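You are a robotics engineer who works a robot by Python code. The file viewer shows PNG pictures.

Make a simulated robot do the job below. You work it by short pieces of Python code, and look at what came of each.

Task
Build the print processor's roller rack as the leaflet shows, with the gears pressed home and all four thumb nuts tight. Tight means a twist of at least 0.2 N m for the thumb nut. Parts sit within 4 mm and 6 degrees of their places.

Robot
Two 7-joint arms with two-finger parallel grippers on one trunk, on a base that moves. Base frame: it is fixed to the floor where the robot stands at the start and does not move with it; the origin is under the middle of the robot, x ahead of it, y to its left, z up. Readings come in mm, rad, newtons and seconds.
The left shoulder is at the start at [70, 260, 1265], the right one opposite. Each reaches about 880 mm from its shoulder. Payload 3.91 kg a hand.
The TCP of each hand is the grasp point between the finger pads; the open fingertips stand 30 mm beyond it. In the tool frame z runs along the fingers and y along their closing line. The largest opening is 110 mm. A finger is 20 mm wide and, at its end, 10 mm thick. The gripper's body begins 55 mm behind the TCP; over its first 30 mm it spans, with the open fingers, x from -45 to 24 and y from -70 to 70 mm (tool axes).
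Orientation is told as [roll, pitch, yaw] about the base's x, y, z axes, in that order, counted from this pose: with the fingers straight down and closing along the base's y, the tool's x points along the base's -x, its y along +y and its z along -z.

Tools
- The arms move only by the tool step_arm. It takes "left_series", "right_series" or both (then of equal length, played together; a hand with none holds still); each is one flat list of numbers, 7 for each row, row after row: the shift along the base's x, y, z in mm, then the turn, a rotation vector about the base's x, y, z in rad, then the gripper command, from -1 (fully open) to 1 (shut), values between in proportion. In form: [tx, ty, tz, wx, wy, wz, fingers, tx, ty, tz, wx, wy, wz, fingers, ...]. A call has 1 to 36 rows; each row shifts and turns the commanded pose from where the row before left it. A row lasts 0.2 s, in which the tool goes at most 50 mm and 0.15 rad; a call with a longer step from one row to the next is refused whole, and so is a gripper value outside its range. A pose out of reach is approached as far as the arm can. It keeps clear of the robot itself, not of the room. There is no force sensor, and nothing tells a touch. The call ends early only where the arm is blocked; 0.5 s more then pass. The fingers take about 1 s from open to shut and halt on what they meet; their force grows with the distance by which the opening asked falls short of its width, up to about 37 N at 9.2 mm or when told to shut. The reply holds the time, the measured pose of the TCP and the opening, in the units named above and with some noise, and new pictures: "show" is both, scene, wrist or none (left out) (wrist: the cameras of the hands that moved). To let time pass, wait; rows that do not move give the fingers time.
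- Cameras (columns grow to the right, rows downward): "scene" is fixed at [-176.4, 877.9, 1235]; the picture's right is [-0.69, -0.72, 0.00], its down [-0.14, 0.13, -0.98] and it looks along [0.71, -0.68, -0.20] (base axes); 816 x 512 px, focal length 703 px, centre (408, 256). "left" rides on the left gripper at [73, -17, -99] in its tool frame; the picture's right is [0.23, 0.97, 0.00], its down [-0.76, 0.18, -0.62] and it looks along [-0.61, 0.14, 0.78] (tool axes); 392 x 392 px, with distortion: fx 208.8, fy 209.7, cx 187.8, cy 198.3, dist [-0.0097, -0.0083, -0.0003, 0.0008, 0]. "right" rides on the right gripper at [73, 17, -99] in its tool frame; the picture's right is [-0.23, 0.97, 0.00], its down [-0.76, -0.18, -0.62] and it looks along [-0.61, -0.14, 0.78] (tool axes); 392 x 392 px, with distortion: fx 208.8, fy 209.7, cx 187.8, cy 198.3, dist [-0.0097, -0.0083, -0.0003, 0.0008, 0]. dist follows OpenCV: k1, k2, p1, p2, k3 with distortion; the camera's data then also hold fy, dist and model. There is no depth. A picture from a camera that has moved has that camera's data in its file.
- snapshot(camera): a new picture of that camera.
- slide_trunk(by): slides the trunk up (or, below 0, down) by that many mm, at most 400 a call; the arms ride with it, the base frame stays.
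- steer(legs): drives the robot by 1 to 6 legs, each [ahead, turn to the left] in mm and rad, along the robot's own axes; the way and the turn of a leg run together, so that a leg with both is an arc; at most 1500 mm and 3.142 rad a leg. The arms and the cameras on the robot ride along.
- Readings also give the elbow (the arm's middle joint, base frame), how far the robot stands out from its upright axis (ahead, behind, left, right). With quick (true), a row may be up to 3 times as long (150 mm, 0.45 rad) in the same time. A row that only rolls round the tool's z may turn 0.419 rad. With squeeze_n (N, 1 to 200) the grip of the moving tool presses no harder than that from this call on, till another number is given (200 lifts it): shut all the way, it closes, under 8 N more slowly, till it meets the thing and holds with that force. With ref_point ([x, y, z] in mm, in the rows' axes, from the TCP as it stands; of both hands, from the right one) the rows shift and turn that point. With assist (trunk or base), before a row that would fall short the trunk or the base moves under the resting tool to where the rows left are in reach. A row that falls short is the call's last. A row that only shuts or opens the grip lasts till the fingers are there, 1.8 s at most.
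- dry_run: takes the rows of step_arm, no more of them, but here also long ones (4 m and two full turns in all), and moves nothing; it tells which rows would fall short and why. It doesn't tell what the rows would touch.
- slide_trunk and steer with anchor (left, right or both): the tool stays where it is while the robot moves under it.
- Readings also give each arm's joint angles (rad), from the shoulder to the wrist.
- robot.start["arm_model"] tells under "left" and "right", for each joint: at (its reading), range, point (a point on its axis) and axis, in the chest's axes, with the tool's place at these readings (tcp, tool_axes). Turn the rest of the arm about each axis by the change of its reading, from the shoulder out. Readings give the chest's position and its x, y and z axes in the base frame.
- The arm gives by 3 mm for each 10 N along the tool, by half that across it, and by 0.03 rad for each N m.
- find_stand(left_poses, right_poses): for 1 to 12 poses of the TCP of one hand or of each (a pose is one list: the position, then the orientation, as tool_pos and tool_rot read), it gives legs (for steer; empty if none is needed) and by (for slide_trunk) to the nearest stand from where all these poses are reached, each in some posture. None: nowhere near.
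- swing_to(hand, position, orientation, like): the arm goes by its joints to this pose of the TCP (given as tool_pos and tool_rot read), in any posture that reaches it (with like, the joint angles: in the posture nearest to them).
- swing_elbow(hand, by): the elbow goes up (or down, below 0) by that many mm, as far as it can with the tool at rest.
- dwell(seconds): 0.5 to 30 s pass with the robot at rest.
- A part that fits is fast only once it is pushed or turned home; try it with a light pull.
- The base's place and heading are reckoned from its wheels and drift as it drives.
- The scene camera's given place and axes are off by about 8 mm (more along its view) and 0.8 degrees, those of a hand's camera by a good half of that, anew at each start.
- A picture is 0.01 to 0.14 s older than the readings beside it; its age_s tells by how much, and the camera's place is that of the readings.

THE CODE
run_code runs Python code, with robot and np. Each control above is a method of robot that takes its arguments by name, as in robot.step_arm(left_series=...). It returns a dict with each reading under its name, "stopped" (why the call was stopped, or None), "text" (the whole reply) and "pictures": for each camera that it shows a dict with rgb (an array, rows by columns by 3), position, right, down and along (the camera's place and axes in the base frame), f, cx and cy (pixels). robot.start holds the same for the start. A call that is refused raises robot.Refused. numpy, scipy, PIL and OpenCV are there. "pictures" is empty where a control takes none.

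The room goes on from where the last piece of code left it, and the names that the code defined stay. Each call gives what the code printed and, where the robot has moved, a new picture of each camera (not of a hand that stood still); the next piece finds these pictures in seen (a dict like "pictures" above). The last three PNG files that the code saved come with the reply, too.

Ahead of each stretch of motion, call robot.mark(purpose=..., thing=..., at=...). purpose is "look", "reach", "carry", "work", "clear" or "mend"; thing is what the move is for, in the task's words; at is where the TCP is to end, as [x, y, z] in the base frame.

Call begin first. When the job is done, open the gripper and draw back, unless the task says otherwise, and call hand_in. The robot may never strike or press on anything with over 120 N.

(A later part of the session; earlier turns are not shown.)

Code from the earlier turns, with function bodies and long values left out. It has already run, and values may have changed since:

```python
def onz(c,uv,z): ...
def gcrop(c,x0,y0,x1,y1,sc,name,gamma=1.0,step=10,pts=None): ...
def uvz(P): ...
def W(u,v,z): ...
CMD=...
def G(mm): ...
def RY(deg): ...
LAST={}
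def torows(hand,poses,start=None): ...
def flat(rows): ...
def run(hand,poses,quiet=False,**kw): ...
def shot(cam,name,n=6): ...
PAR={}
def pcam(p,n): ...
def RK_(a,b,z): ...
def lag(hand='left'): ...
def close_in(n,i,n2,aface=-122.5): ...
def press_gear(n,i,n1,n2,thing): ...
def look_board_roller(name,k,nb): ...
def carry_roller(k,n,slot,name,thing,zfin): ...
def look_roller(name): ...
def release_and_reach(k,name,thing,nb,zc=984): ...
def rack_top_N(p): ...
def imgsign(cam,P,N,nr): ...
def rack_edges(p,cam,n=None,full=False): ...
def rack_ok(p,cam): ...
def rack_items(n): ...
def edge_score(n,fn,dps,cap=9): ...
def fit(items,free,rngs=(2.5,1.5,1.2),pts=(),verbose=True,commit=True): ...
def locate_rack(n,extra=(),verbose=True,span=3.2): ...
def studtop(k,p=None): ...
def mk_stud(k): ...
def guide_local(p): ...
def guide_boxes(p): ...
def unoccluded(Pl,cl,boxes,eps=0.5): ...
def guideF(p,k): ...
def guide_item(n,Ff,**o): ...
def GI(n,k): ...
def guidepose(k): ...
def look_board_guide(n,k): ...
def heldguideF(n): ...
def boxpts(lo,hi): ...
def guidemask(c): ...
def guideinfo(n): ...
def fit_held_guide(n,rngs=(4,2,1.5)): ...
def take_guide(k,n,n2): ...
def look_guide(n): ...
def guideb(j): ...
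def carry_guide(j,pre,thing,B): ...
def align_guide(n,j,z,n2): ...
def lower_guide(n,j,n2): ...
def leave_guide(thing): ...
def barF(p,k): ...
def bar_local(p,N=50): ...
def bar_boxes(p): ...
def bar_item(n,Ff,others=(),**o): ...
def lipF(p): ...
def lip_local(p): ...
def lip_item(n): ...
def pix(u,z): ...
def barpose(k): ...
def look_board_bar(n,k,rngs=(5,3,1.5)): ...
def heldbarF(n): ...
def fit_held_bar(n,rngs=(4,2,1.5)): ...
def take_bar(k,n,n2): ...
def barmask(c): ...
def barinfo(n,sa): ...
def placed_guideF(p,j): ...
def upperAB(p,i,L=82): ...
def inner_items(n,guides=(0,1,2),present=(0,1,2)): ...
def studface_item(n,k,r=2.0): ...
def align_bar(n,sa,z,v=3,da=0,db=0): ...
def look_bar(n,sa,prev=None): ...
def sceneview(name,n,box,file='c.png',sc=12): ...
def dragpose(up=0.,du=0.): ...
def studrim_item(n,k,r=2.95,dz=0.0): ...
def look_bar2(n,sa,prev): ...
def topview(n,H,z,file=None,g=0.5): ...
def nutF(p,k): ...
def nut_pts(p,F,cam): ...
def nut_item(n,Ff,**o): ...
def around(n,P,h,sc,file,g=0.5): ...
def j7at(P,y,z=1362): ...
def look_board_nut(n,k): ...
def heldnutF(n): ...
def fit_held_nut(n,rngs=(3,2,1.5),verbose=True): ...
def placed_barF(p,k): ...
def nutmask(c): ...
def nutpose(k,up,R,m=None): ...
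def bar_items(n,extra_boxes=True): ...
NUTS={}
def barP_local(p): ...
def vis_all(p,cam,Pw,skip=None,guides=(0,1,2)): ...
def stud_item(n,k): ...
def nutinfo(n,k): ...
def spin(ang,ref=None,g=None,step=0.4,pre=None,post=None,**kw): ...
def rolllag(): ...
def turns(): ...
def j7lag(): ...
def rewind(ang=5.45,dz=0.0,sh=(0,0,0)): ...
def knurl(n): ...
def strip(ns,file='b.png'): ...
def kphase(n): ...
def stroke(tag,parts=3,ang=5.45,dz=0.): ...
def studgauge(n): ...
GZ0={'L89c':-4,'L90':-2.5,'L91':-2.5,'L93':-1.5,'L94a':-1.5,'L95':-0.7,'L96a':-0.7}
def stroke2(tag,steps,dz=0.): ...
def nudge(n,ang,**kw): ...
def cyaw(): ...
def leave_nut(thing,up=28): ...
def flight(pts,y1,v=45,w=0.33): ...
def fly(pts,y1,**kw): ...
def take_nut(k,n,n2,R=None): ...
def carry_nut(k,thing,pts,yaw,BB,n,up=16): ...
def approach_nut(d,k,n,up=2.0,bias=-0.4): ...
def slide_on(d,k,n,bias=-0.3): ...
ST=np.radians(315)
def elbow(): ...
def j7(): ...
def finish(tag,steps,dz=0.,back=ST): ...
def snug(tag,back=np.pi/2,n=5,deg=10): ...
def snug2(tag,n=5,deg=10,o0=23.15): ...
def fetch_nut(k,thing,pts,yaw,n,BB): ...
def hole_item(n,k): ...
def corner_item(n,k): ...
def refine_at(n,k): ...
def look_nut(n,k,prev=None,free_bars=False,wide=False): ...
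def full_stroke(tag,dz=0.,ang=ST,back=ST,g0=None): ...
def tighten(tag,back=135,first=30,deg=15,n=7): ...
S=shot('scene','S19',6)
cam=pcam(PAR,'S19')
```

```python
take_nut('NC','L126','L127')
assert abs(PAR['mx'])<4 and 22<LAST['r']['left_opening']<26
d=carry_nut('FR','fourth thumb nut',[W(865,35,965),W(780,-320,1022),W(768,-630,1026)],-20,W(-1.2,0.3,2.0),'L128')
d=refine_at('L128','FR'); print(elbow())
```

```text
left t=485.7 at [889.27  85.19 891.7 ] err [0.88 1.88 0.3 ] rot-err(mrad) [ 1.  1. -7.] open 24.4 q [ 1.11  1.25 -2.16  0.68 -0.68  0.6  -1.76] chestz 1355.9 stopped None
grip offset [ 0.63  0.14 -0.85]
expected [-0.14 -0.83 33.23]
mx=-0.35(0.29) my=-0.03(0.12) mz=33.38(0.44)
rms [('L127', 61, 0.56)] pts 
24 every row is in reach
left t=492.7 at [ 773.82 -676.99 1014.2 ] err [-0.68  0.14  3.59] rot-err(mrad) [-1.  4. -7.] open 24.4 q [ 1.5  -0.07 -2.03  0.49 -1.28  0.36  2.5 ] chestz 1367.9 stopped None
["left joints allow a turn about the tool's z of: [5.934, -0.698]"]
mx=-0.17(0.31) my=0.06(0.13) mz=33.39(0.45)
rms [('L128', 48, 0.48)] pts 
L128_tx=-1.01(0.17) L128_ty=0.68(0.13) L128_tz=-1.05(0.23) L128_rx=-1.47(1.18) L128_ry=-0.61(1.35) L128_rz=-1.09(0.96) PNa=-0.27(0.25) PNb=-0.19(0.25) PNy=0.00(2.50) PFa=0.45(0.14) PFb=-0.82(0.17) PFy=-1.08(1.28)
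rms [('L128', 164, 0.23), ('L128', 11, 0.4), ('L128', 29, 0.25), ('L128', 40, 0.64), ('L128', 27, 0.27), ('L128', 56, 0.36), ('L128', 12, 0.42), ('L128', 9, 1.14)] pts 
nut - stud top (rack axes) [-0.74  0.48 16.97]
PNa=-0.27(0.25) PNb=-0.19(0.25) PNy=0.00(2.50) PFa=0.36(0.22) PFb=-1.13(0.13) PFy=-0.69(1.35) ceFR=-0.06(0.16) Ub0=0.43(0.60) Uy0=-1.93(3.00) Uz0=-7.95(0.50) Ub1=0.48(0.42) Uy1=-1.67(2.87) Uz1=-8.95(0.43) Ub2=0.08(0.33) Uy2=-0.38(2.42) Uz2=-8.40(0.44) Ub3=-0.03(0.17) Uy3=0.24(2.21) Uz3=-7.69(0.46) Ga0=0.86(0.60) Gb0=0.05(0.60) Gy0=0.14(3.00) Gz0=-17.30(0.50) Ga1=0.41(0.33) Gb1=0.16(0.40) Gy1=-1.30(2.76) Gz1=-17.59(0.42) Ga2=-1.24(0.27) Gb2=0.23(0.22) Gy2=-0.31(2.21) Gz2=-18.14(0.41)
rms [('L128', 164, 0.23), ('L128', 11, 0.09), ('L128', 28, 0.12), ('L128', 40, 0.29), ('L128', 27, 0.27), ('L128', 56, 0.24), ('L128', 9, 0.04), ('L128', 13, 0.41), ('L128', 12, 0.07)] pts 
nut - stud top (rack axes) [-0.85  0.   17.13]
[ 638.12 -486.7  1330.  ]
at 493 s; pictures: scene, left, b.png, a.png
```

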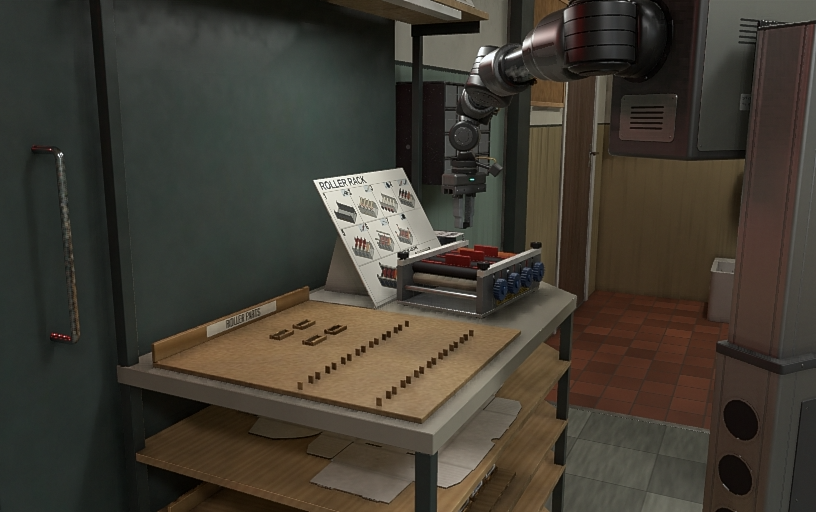

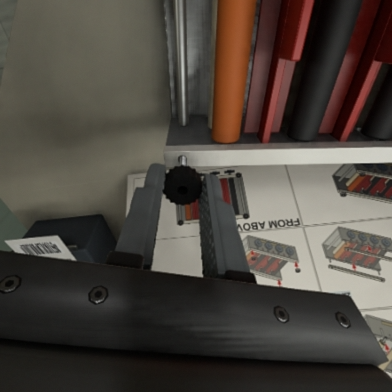

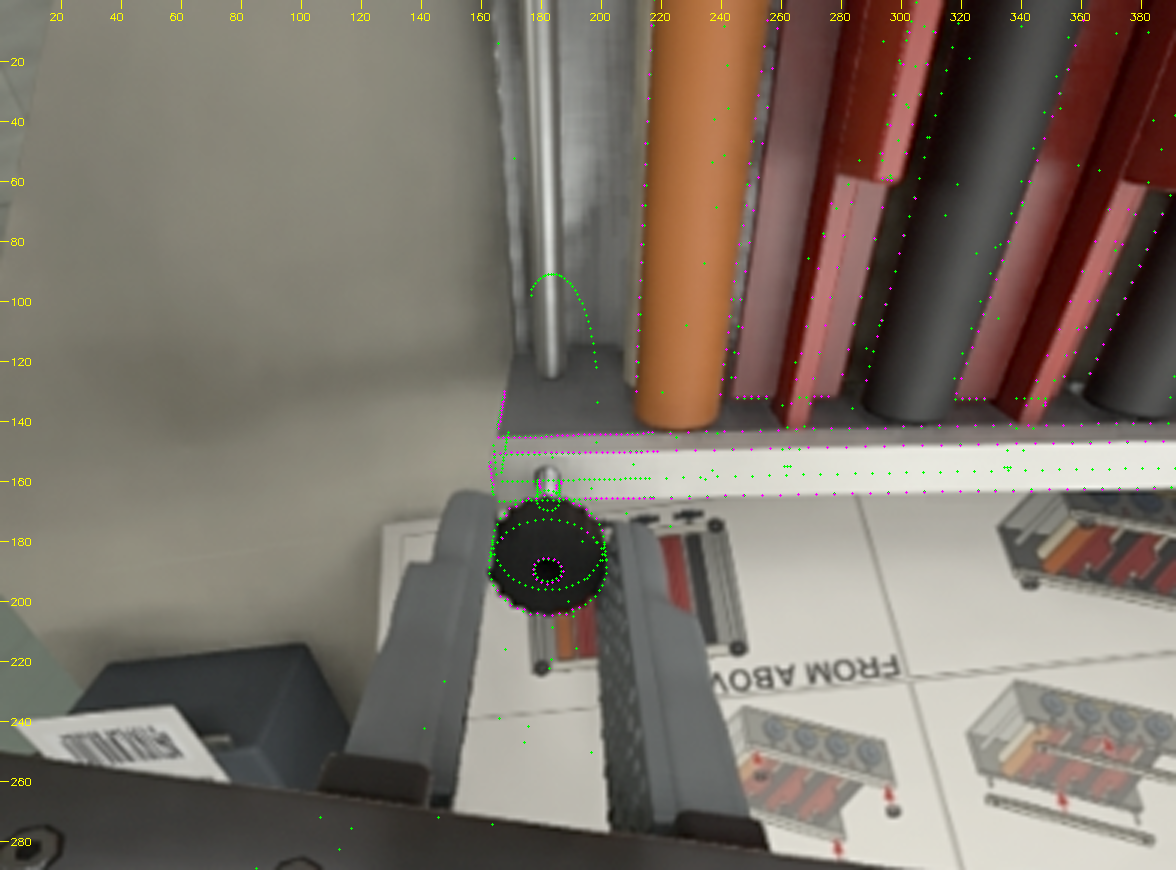

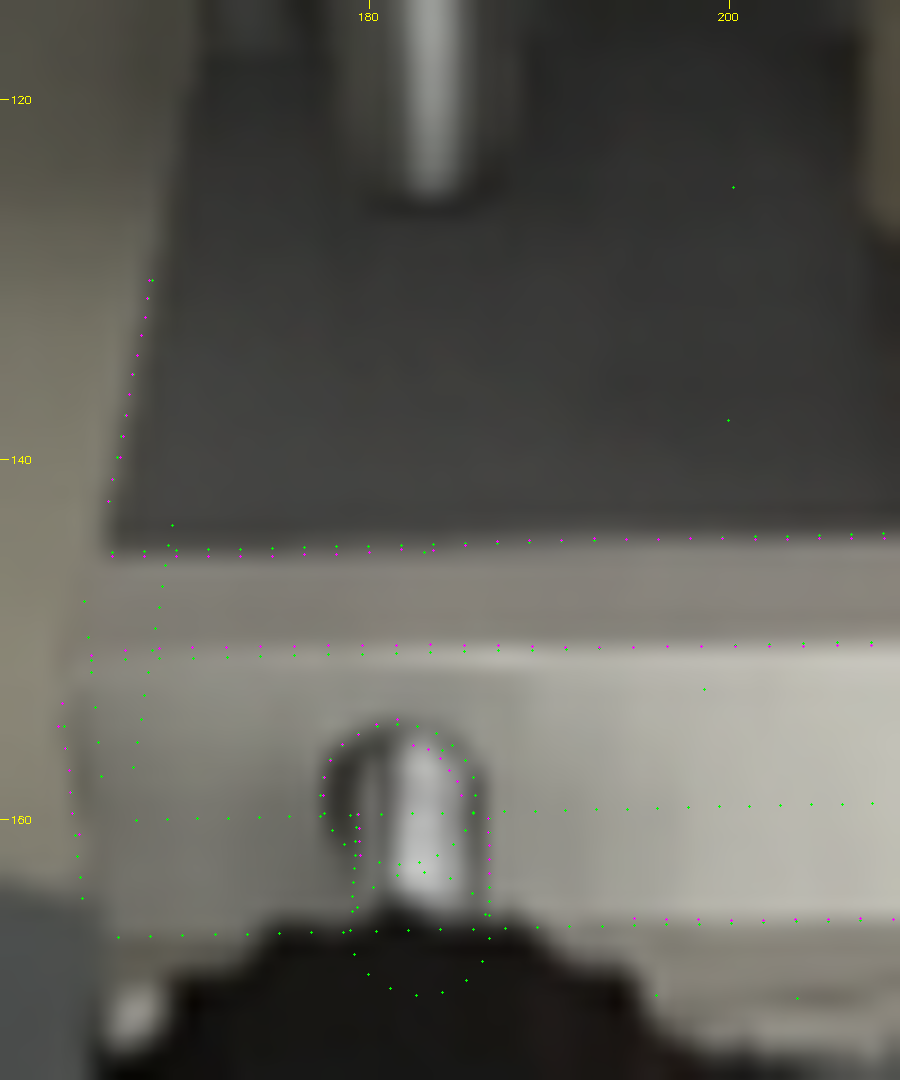

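```python
rows=[[0,0,-15,0,0,0,1.0]]*2+[[0,0,0,0,0,-ST/14,1.0]]*14+[[0,0,0,0,0,ST/14,1.0]]*14
txt=robot.dry_run(left_series=flat(rows))['text']; print(txt); assert 'every row' in txt
d=approach_nut(d,'FR','L129',up=2.5)
```

```text
every row is in reach
left t=494.0 at [ 773.83 -676.67  997.9 ] err [-1.89  0.68  1.92] rot-err(mrad) [-1.  4. -7.] open 24.4 q [ 1.47 -0.1  -2.07  0.43 -1.25  0.4   2.49] chestz 1367.9 stopped None
mx=-0.25(0.31) my=0.03(0.13) mz=33.46(0.45)
rms [('L129', 50, 0.61)] pts 
L129_tx=0.38(0.13) L129_ty=0.26(0.09) L129_tz=0.35(0.18) L129_rx=1.17(1.02) L129_ry=-0.22(1.32) L129_rz=-1.26(0.71)
rms [('L129', 137, 0.25), ('L129', 5, 0.2), ('L129', 28, 0.19), ('L129', 39, 0.2), ('L129', 24, 0.53), ('L129', 56, 0.22), ('L129', 12, 0.1)] pts 
nut - stud top (rack axes) [-0.19  0.27  1.54]
at 494 s; pictures: scene, left, a.png
```

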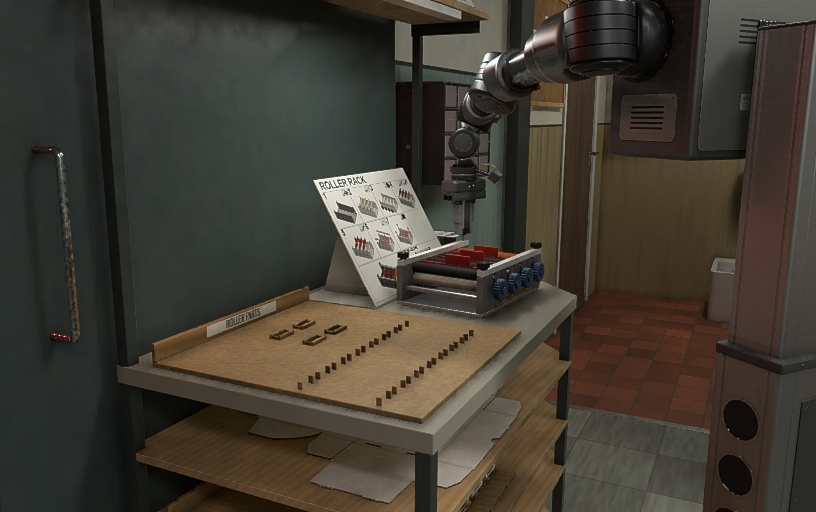

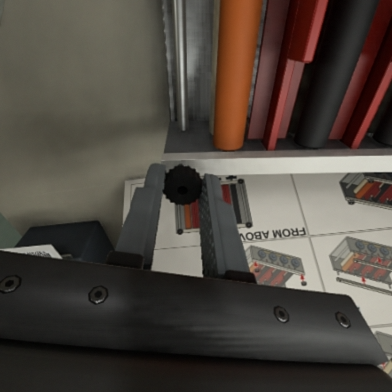

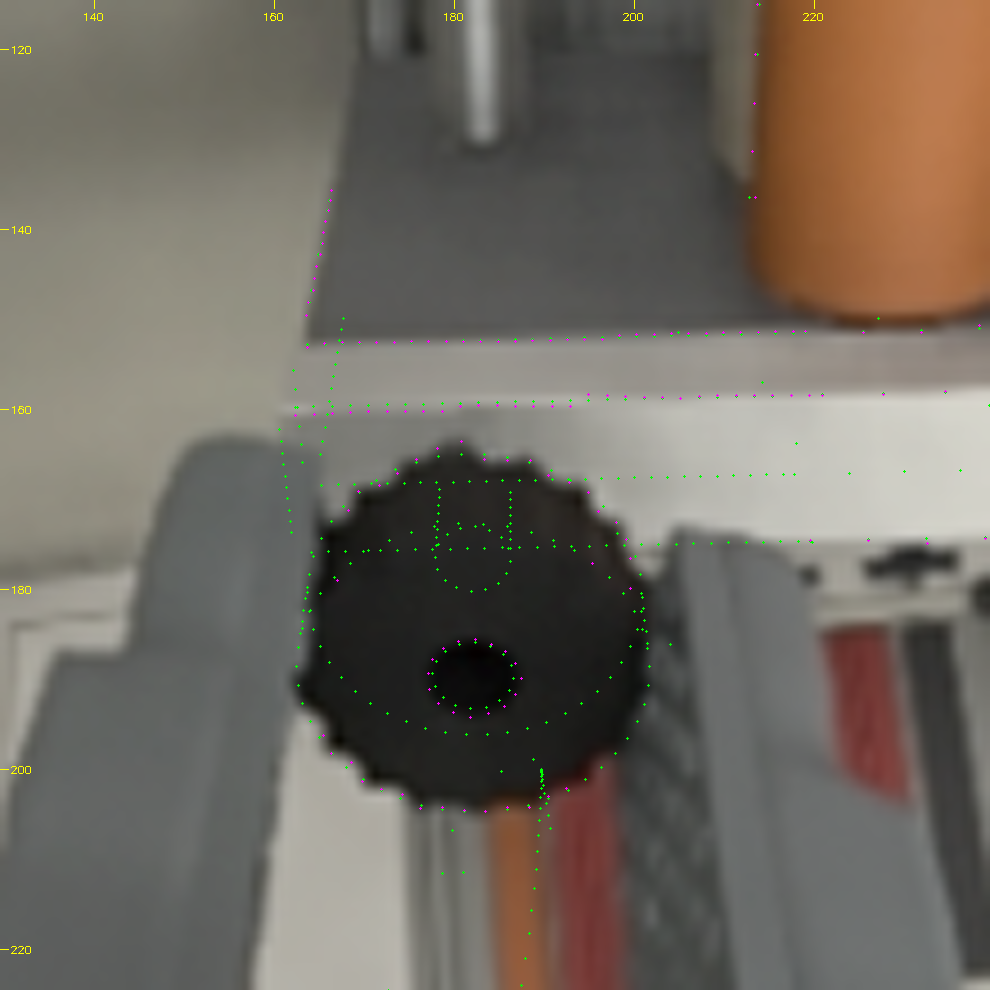

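```python
d=slide_on(d,'FR','L130',bias=-0.1); print(turns(),elbow())
```

```text
lag [-1.95  0.48  1.92] [0.55 0.39 2.86]
mx=-0.26(0.31) my=0.05(0.13) mz=33.48(0.45)
rms [('L130a', 51, 0.64)] pts 
L130a_tx=-1.77(0.12) L130a_ty=-0.27(0.09) L130a_tz=0.53(0.17) L130a_rx=1.15(1.00) L130a_ry=0.09(1.33) L130a_rz=-0.99(0.72)
rms [('L130a', 132, 0.25), ('L130a', 3, 0.16), ('L130a', 24, 0.17), ('L130a', 38, 0.25), ('L130a', 20, 0.4), ('L130a', 56, 0.26), ('L130a', 12, 0.17)] pts 
nut - stud top (rack axes) [ 0.23  0.02 -2.93]
left t=496.0 at [ 775.32 -677.85  987.1 ] err [-0.67 -0.18  4.66] rot-err(mrad) [-3.  5. -7.] open 24.4 q [ 1.44 -0.13 -2.17  0.37 -1.21  0.48  2.5 ] chestz 1367.9 stopped None
lag [-0.64 -0.24  4.66]
mx=-0.28(0.31) my=-0.01(0.14) mz=33.46(0.44)
rms [('L130b', 50, 0.61)] pts 
L130b_tx=-0.88(0.12) L130b_ty=-0.19(0.09) L130b_tz=0.34(0.17) L130b_rx=0.61(1.08) L130b_ry=-0.05(1.32) L130b_rz=-0.92(0.77)
rms [('L130b', 117, 0.22), ('L130b', 1, 0.39), ('L130b', 20, 0.19), ('L130b', 38, 0.24), ('L130b', 15, 0.71), ('L130b', 52, 0.18), ('L130b', 12, 0.21)] pts 
nut - stud top (rack axes) [ 0.55 -0.15 -9.21]
gauge -0.35
["left joints allow a turn about the tool's z of: [5.934, -0.524]"] [ 618.36 -498.03 1303.  ]
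at 496 s; pictures: scene, left, a.png
```

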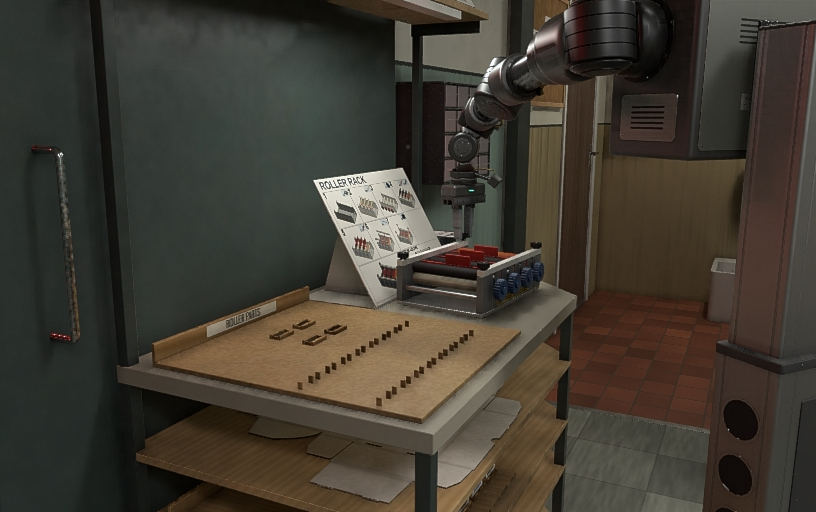

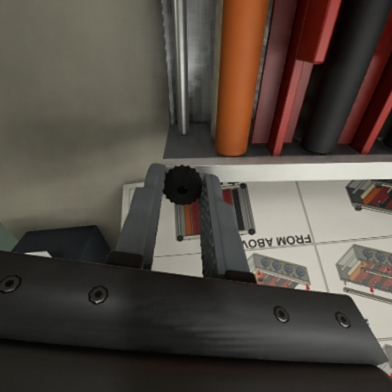

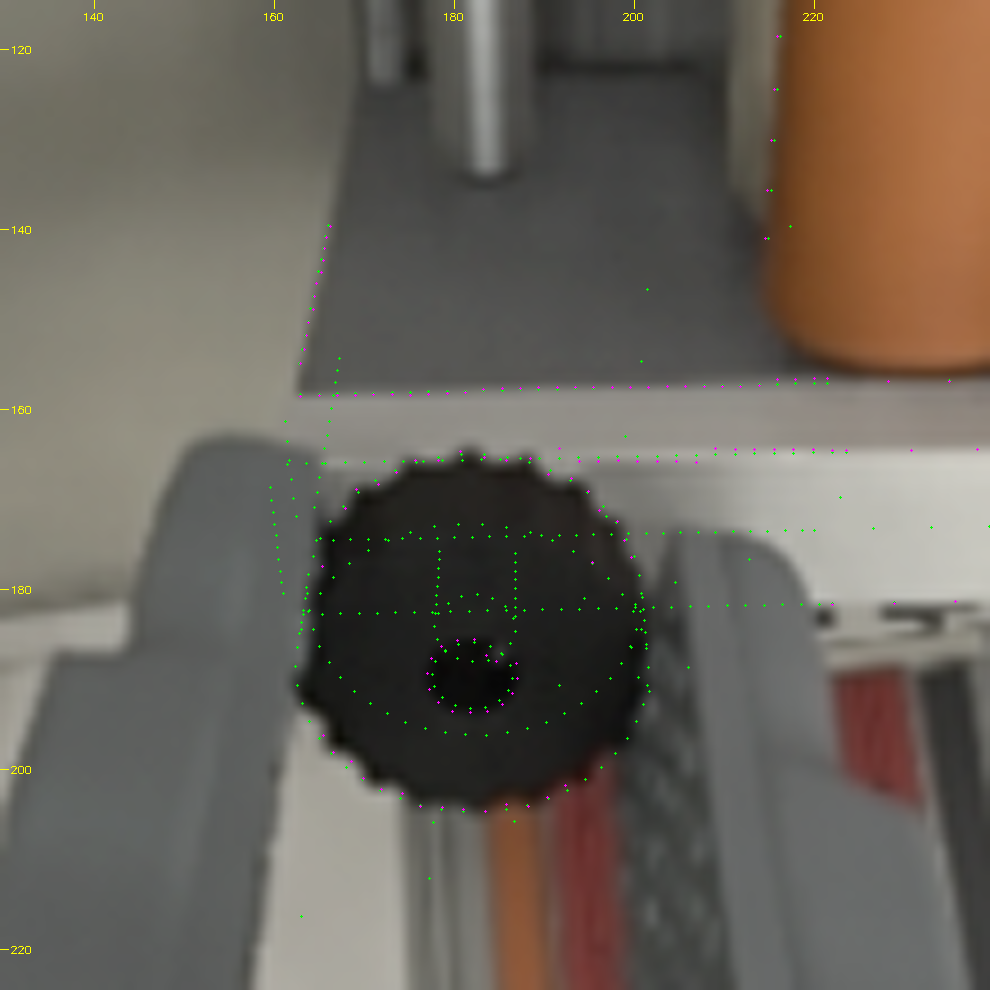

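```python
robot.mark(purpose='work',thing='fourth thumb nut (screw it down)',at=list(RK_(94.8,-134.7,12.35+33.4)))
NUTS['FR']=3
spin(-np.radians(305),step=0.415,pre=[[0,0,-1.0,1.0]]); print(lag(),rolllag(),turns(),elbow())
d=look_nut('L131','FR'); GZ0['L131']=-2.7; print('gauge',studgauge('L131'),kphase('L130b'),kphase('L131')); strip(['L130b','L131'])
```

```text
left t=499.5 at [ 774.75 -677.65  987.2 ] err [-1.23  0.03  5.76] rot-err(mrad) [-1. -4. -2.] open 24.4 q [ 1.55 -0.07 -2.42  0.7  -0.93  0.59 -2.46] chestz 1366.7 stopped None
[-1.23 -0.1   5.76] -1.9355857002515098 ["left joints allow a turn about the tool's z of: [0.698, -5.76]"] [ 642.44 -482.74 1338.4 ]
mx=-0.31(0.31) my=-0.03(0.13) mz=33.54(0.45)
rms [('L131', 53, 0.65)] pts 
L131_tx=-0.49(0.13) L131_ty=-0.03(0.15) L131_tz=0.17(0.21) L131_rx=-0.08(0.90) L131_ry=0.28(1.18) L131_rz=-0.63(0.83)
rms [('L131', 71, 0.2), ('L131', 7, 0.82), ('L131', 26, 0.83), ('L131', 29, 0.2), ('L131', 61, 0.44), ('L131', 36, 0.74), ('L131', 39, 0.77), ('L131', 49, 1.02), ('L131', 21, 0.18)] pts 
nut - stud top (rack axes) [ 0.4   0.09 -9.91]
gauge -2.84 ((314, -6.3), (453, 9.0)) ((434, -6.6), (325, 8.2))
at 500 s; pictures: scene, left, a.png, b.png
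```

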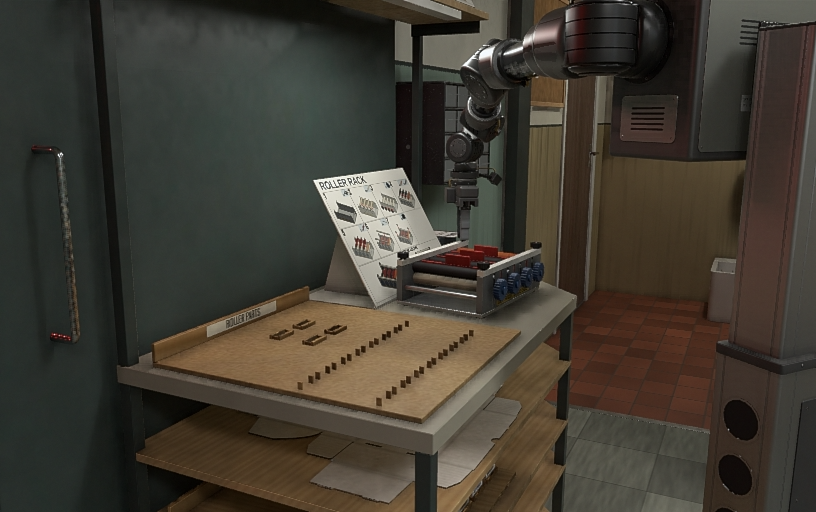

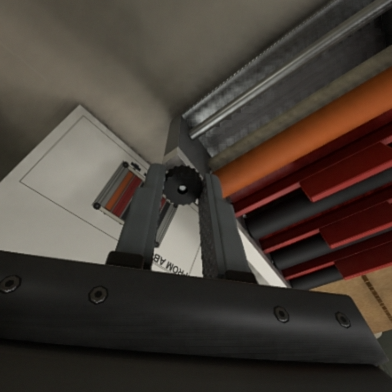

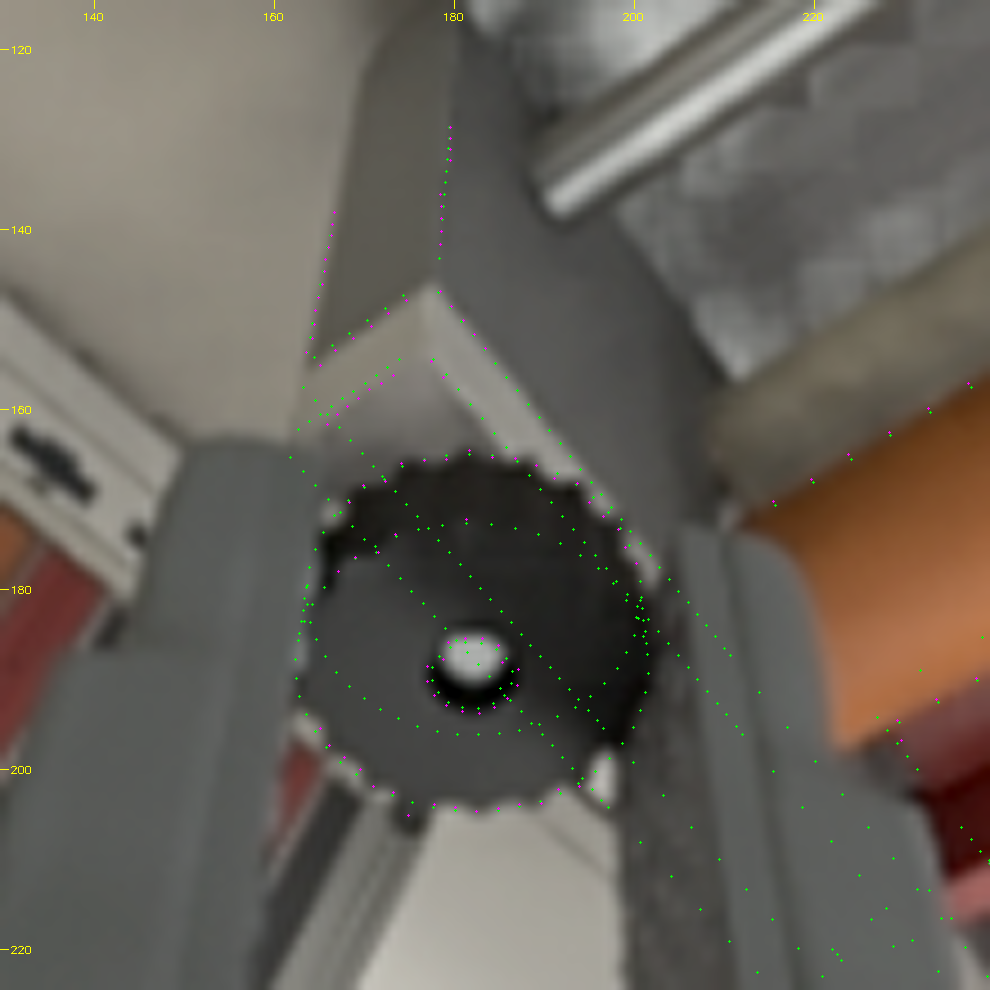

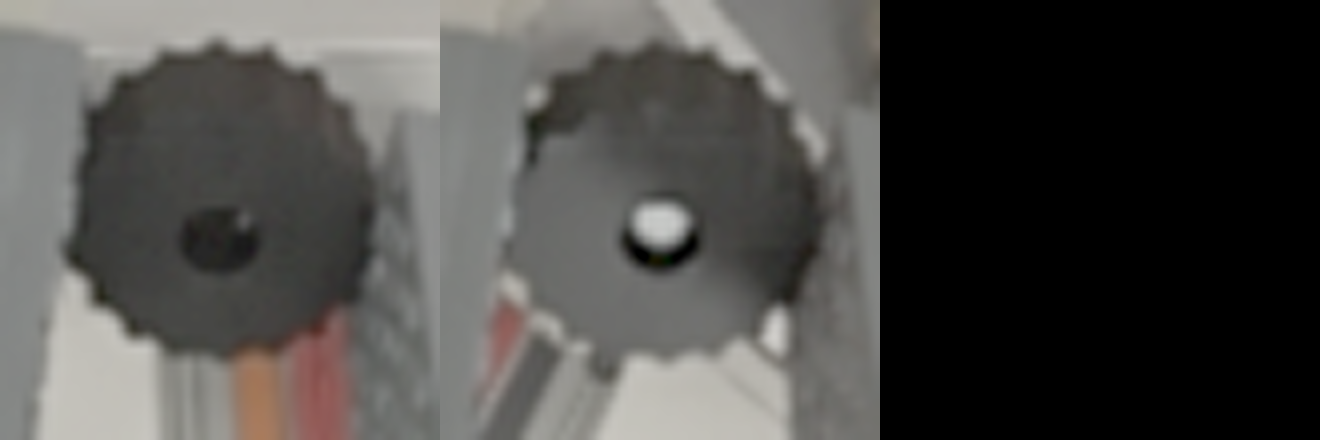

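```python
rows=[[0,0,0,0,0,ST/14,1.0]]*14+[[0,0,0,0,0,-np.radians(337.5)/15,1.0]]*15
txt=robot.dry_run(left_series=flat(rows))['text']; print(txt); assert 'every row' in txt
ns=[]; g=-2.84
for i,(back,fw) in enumerate([(315,337.5),(327,327),(337.5,337.5)]):
    tag=f'L{132+i}'; g1=full_stroke(tag,dz=1.6 if i==0 else 0,g0=g+0.9,back=np.radians(back),ang=np.radians(fw)); ns+=[tag+'a',tag+'b']; print(turns())
    if g1<g+0.3: print('no progress?'); break
    g=g1
strip(ns)
```

```text
every row is in reach
left t=504.9 at [ 774.91 -676.64  985.7 ] err [-1.08  1.04  2.66] rot-err(mrad) [-1.  0.  0.] open 24.8 q [ 1.42 -0.16 -2.14  0.29 -1.24  0.47  2.62] chestz 1369.0 stopped None
left t=508.3 at [ 773.94 -677.25  983.8 ] err [-2.04  0.43  0.76] rot-err(mrad) [-2.  3. -9.] open 24.8 q [ 1.58 -0.08 -2.52  0.76 -0.81  0.64 -2.75] chestz 1367.6 stopped None
  opening 24.8 24.8 knurl slip -6.6 roll lag -9.2 elbow [ 641.54 -480.82 1345.6 ] gauge -2.07
["left joints allow a turn about the tool's z of: [0.175, -6.283]"]
left t=512.9 at [ 776.19 -677.21  985.  ] err [0.21 0.46 1.96] rot-err(mrad) [ 3.  1. -0.] open 24.8 q [ 1.44 -0.15 -2.19  0.34 -1.21  0.5   2.49] chestz 1367.6 stopped None
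left t=516.2 at [ 776.63 -677.16  984.3 ] err [0.65 0.52 1.26] rot-err(mrad) [ 5. -4. -7.] open 24.8 q [ 1.58 -0.08 -2.49  0.76 -0.85  0.62 -2.78] chestz 1363.9 stopped None
  opening 24.8 24.8 knurl slip 0.7 roll lag -7.2 elbow [ 643.1  -480.64 1345.  ] gauge -1.3
["left joints allow a turn about the tool's z of: [0.175, -6.283]"]
left t=521.5 at [ 776.64 -676.85  984.7 ] err [0.66 0.83 1.66] rot-err(mrad) [ 5. -1.  0.] open 23.6 q [ 1.43 -0.16 -2.15  0.29 -1.25  0.48  2.62] chestz 1363.9 stopped None
left t=525.0 at [ 777.24 -676.96  984.9 ] err [1.26 0.72 1.86] rot-err(mrad) [ 2. -3. -4.] open 23.3 q [ 1.59 -0.07 -2.47  0.76 -0.87  0.61 -2.79] chestz 1360.5 stopped None
  opening 23.6 23.3 knurl slip 4.3 roll lag -4.2 elbow [ 645.43 -476.27 1344.9 ] gauge 0.04
["left joints allow a turn about the tool's z of: [0.175, -6.283]"]
at 525 s; pictures: scene, left, b.png
```

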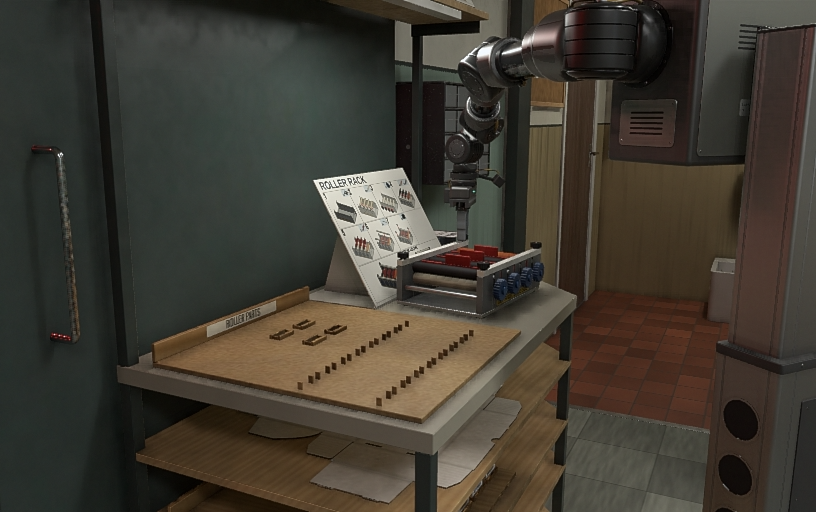

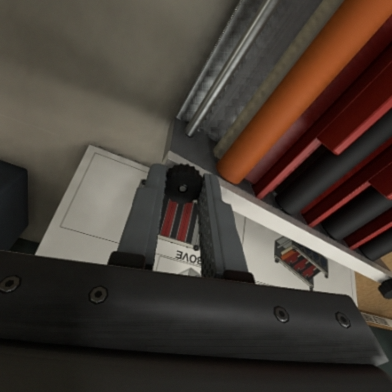

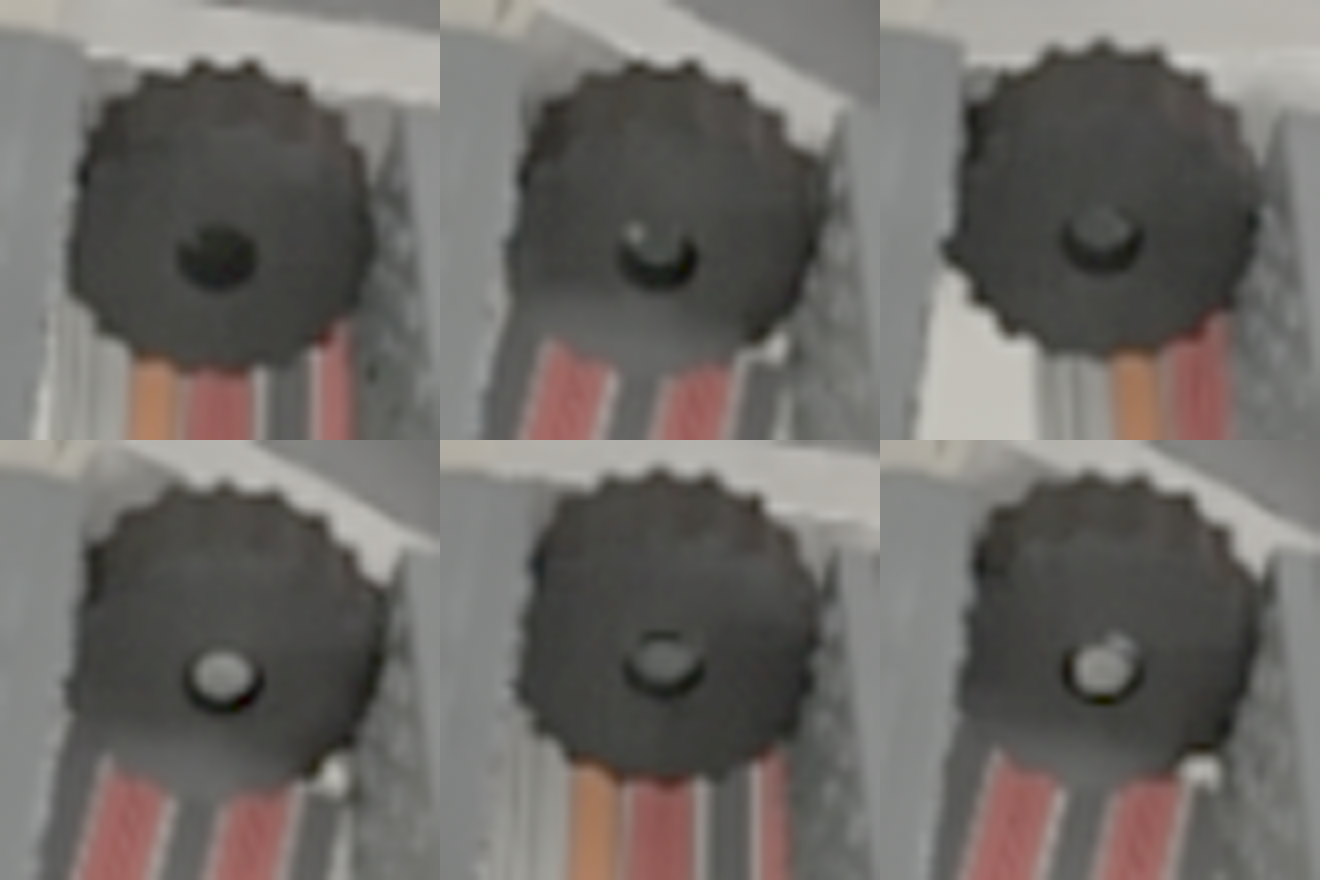

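```python
r=LAST['r']
print({k:v for k,v in r.items() if k not in ('pictures','text')})
print(j7(), turns())
```

```text
{'stopped': None, 'clock': 525.0, 'left_tool_pos': [961.9, -370.3, 984.9], 'left_tool_rot': [0.001, -0.003, 0.563], 'left_opening': 23.3, 'left_joint angles': [1.588, -0.068, -2.47, 0.764, -0.866, 0.613, -2.786], 'left_elbow': [769.4, -226.8, 1344.9], 'right_tool_pos': [594.1, -527.2, 1228.6], 'right_tool_rot': [-0.002, 0.0, -0.306], 'right_opening': 110.2, 'right_joint angles': [1.962, 0.342, -1.496, 2.339, -1.454, 0.405, -2.677], 'right_elbow': [560.0, -764.6, 1499.0], "left joints allow a turn about the tool's z of": [0.175, -6.283], 'trunk travel left (down, up)': [-873.0, 67.0], 'robot x, y, heading': [278.9, -302.5, -0.307], 'stands out': [729.0, 284.0, 324.0, 427.0], 'chest position': [280.2, -299.8, 1360.5], 'chest axes': [[0.9534, -0.3019, -0.0004], [0.3019, 0.9534, 0.0], [0.0004, -0.0001, 1.0]]}
-2.786 ["left joints allow a turn about the tool's z of: [0.175, -6.283]"]
at 525 s; pictures: none, as the robot has not moved
```

```python
robot.mark(purpose='work',thing='fourth thumb nut',at=[float(x) for x in CMD['left']['p']])
rewind(ST)
ns=['L135a']; shot('left',ns[0]); o0=LAST['r']['left_opening']; print('opening',o0,'j7',j7())
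for i,s in enumerate([225,30,30,30]):
    spin(-np.radians(s),step=0.415 if s>60 else 0.13); ns.append('L135'+'bcdef'[i]); shot('left',ns[-1],8)
    o=LAST['r']['left_opening']
    print('  turned',s,'roll lag',round(rolllag(),1),'opening',o0,o,'knurl',kphase(ns[-1]),'j7',j7())
    if o0<23.65 and o>24.15: print('slipped'); break
strip(ns)
```

```text
left t=529.7 at [ 775.22 -676.97  986.1 ] err [-0.77  0.71  3.06] rot-err(mrad) [ 3. -2. -2.] open 23.5 q [ 1.45 -0.13 -2.13  0.38 -1.24  0.45  2.28] chestz 1361.4 stopped None
opening 23.5 j7 2.276
left t=532.2 at [ 776.2 -676.9  984.8] err [0.21 0.78 1.76] rot-err(mrad) [4. 5. 3.] open 23.6 q [ 1.54 -0.07 -2.35  0.66 -1.02  0.57 -1.36] chestz 1358.2 stopped None
  turned 225 roll lag 3.0 opening 23.5 23.6 knurl ((50, 5.7), (103, 1.2)) j7 -1.36
left t=533.5 at [ 776.42 -676.87  984.8 ] err [0.44 0.81 1.76] rot-err(mrad) [3. 5. 9.] open 23.6 q [ 1.54 -0.07 -2.35  0.66 -1.    0.57 -1.87] chestz 1364.0 stopped None
  turned 30 roll lag 8.6 opening 23.5 23.6 knurl ((510, 3.9), (163, 1.8)) j7 -1.868
left t=534.8 at [ 776.61 -676.94  984.7 ] err [0.62 0.74 1.66] rot-err(mrad) [ 2.  2. 12.] open 23.4 q [ 1.54 -0.07 -2.35  0.67 -1.    0.56 -2.39] chestz 1361.8 stopped None
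  turned 30 roll lag 12.2 opening 23.5 23.4 knurl ((278, 6.1), (383, 2.8)) j7 -2.388
left t=536.1 at [ 776.41 -677.19  984.5 ] err [0.43 0.49 1.46] rot-err(mrad) [ 3.  6. 19.] open 23.5 q [ 1.59 -0.08 -2.5   0.75 -0.84  0.65 -2.75] chestz 1361.9 stopped None
  turned 30 roll lag 18.8 opening 23.5 23.5 knurl ((75, -0.4), (425, 3.7)) j7 -2.749
at 536 s; pictures: scene, b.png
```

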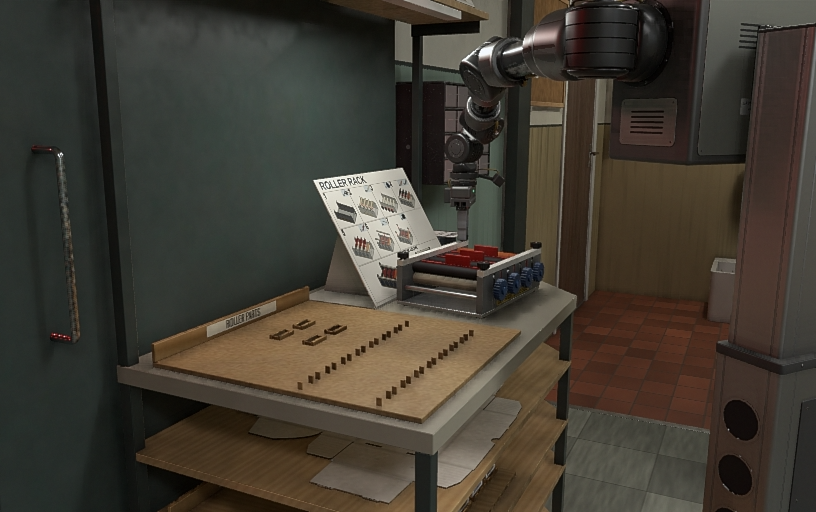

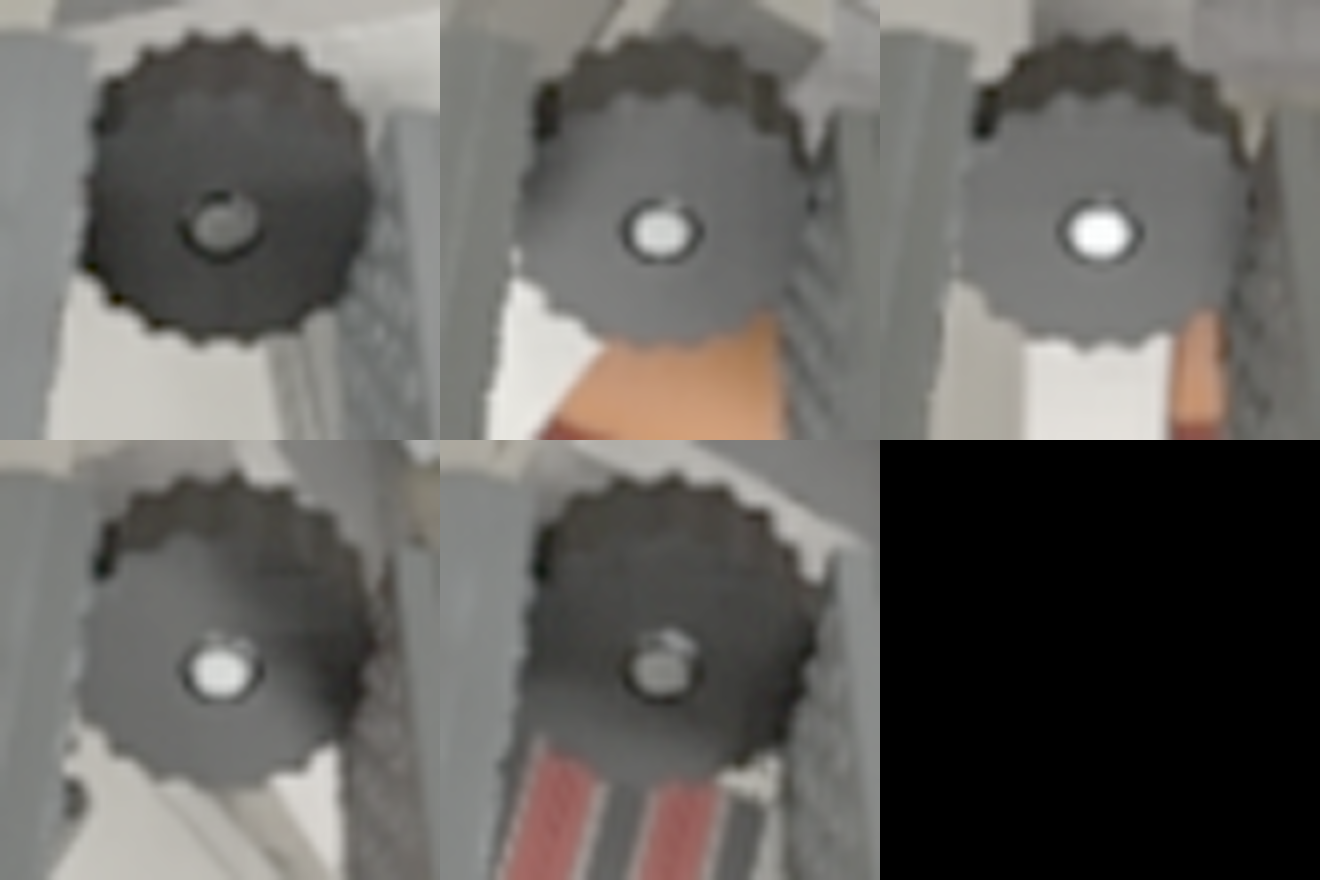

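```python
L=[];O=[]
for i in range(12):
    r=robot.snapshot(camera='left')
    if 'left_tool_rot' in r:
        L.append(r['left_tool_rot']); O.append(r['left_opening'])
print(r.keys()); print(np.array(L), O); print(turns(), r.get('clock'))
```

```text
dict_keys(['stopped', 'text', 'taken', 'pictures'])
[] []
["left joints allow a turn about the tool's z of: [0.175, -6.283]"] None
at 536 s; pictures: none, as the robot has not moved
```

```python
for d in (8,12,15,20):
    n=int(np.ceil(np.radians(d)/0.09)); rows=[[0,0,0,0,0,-np.radians(d)/n,1.0]]*n
    print(d, robot.dry_run(left_series=flat(rows))['text'][:200])
```

```text
8 every row is in reach
12 every row is in reach
15 every row is in reach
20 every row is in reach
at 536 s; pictures: scene
```

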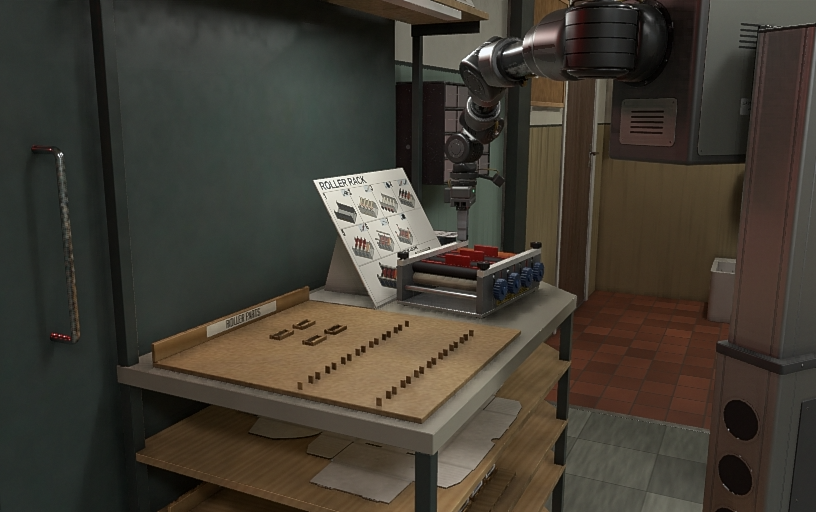

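```python
spin(-np.radians(15),step=0.09); shot('left','L136a',8)
print('roll lag',round(rolllag(),1),'opening',LAST['r']['left_opening'],'j7',j7(),'elbow',elbow())
strip(['L135d','L135e','L136a'])
```

```text
left t=537.0 at [ 777.23 -677.27  985.6 ] err [1.25 0.4  2.56] rot-err(mrad) [-0. -4.  9.] open 24.5 q [ 1.61 -0.08 -2.57  0.81 -0.75  0.66 -2.93] chestz 1362.5 stopped None
roll lag 8.6 opening 24.5 j7 -2.934 elbow [ 646.51 -482.95 1351.8 ]
at 537 s; pictures: scene, left, b.png
```

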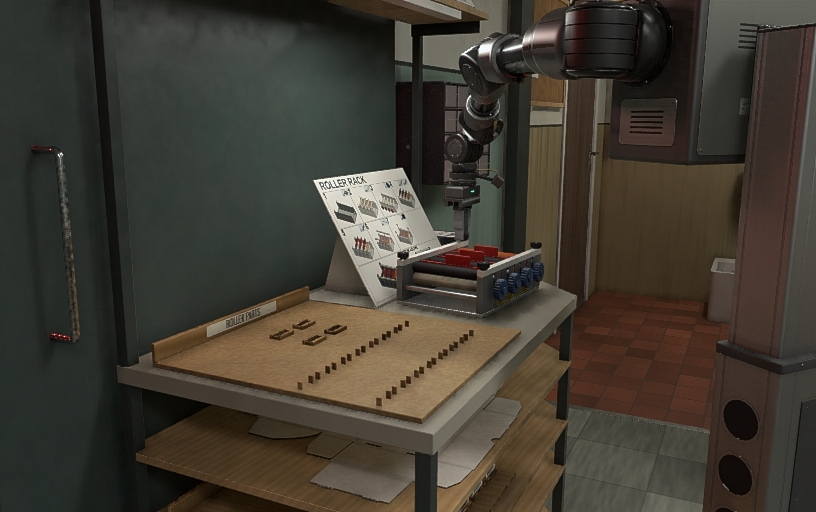

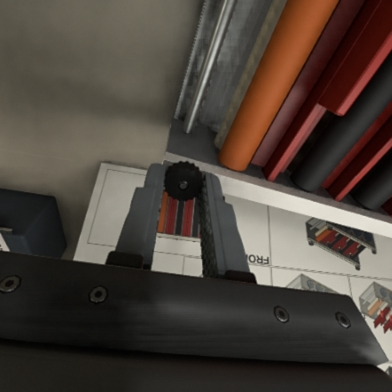

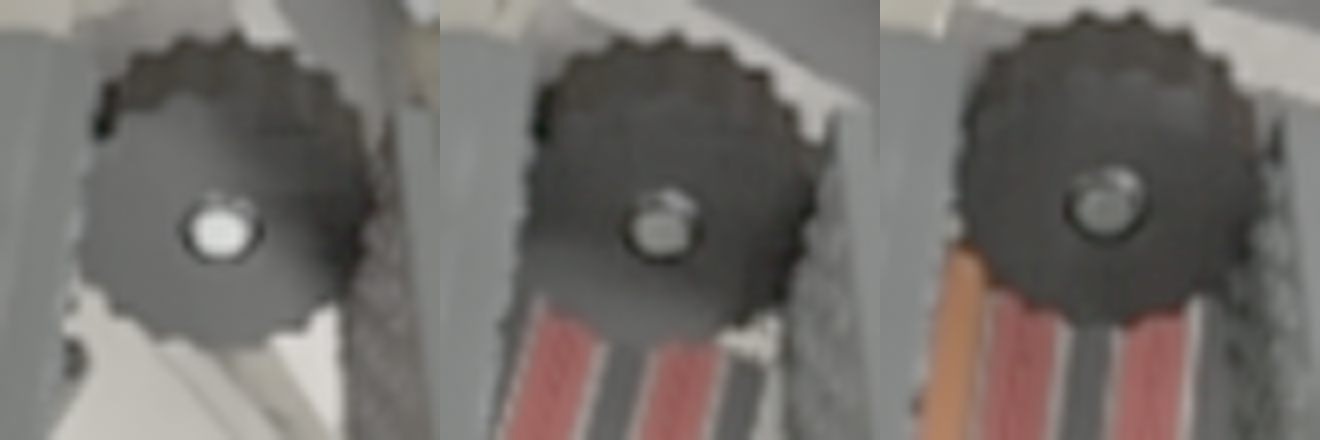

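```python
print(cyaw(), uvz(CMD['left']['p']))
```

```text
-362.5 [ 775.98 -677.68  983.04]
at 537 s; pictures: none, as the robot has not moved
```

```python
p=CMD['left']['p'].copy(); R0=CMD['left']['R'].copy(); y0=cyaw()
def retreat(end,y1,n=8):
    poses=[(p,R0,G(36)),(p+[0,0,10],R0,G(38)),(p+[0,0,32],R0,G(42))]
    P=np.array([p+[0,0,32],p+[0,0,60]+0.12*np.r_[(end-p)[:2],0],end]); s=np.r_[0,np.cumsum(np.linalg.norm(np.diff(P,axis=0),axis=1))]
    u=np.r_[0.8,np.ones(n-2),0.5].cumsum(); u/=u[-1]
    for x in u:
        poses.append((np.array([np.interp(x*s[-1],s,P[:,k]) for k in range(3)]),RY(y0+(y1-y0)*x),G(42+(110-42)*min(1,x*1.2))))
    return poses
for end,y1 in [(W(660,-540,1130),y0+55),(W(640,-520,1130),y0+55),(W(660,-500,1120),y0+55)]:
    poses=retreat(end,y1); rows=torows('left',poses)
    print(uvz(end),np.round(max(np.linalg.norm(r[:3]) for r in rows),1),np.round(max(abs(r[5]) for r in rows),3),rows[-1][6],robot.dry_run(left_series=flat(rows))['text'])
```

```text
[ 660. -540. 1130.] 29.6 0.131 -1.0 every row is in reach
[ 640. -520. 1130.] 32.9 0.131 -1.0 every row is in reach
[ 660. -500. 1120.] 32.8 0.131 -1.0 every row is in reach
at 537 s; pictures: scene
```

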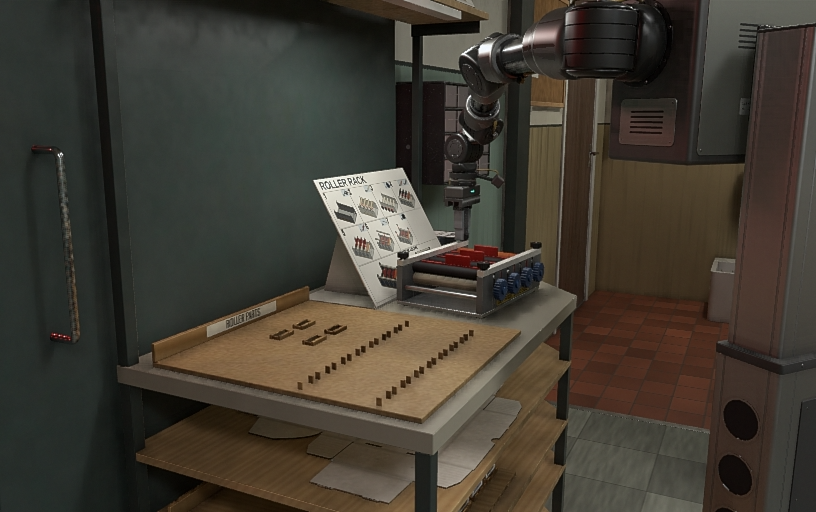

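```python
end=W(650,-540,1130)
for y1 in (y0+5,y0+20,y0+35,y0+55):
    poses=retreat(end,y1,n=7); rows=torows('left',poses); txt=robot.dry_run(left_series=flat(rows))['text']; print(y1-y0,txt)
    if 'every row' in txt and max(abs(r[5]) for r in rows)<0.149: break
else: raise RuntimeError('no plan')
robot.mark(purpose='clear',thing='fourth thumb nut',at=[float(x) for x in end])
run('left',poses)
Lf=shot('left','L137',10); S=shot('scene','S20',10)
gcrop(S,385,215,555,315,8,'c.png',0.7,20)
from PIL import Image
im=np.clip(255*(np.asarray(Lf['rgb'],float)/255)**0.75,0,255).astype(np.uint8)
Image.fromarray(im).resize((1176,1176),Image.LANCZOS).save('a.png')
```

```text
5.0 every row is in reach
left t=539.7 at [ 650.84 -540.07 1133.5 ] err [ 0.84 -0.07  3.5 ] rot-err(mrad) [-3. -4. -7.] open 110.2 q [ 2.07  0.33 -2.24  1.97 -0.95  0.26 -2.46] chestz 1362.8 stopped None
at 540 s; pictures: scene, left, c.png, a.png
```

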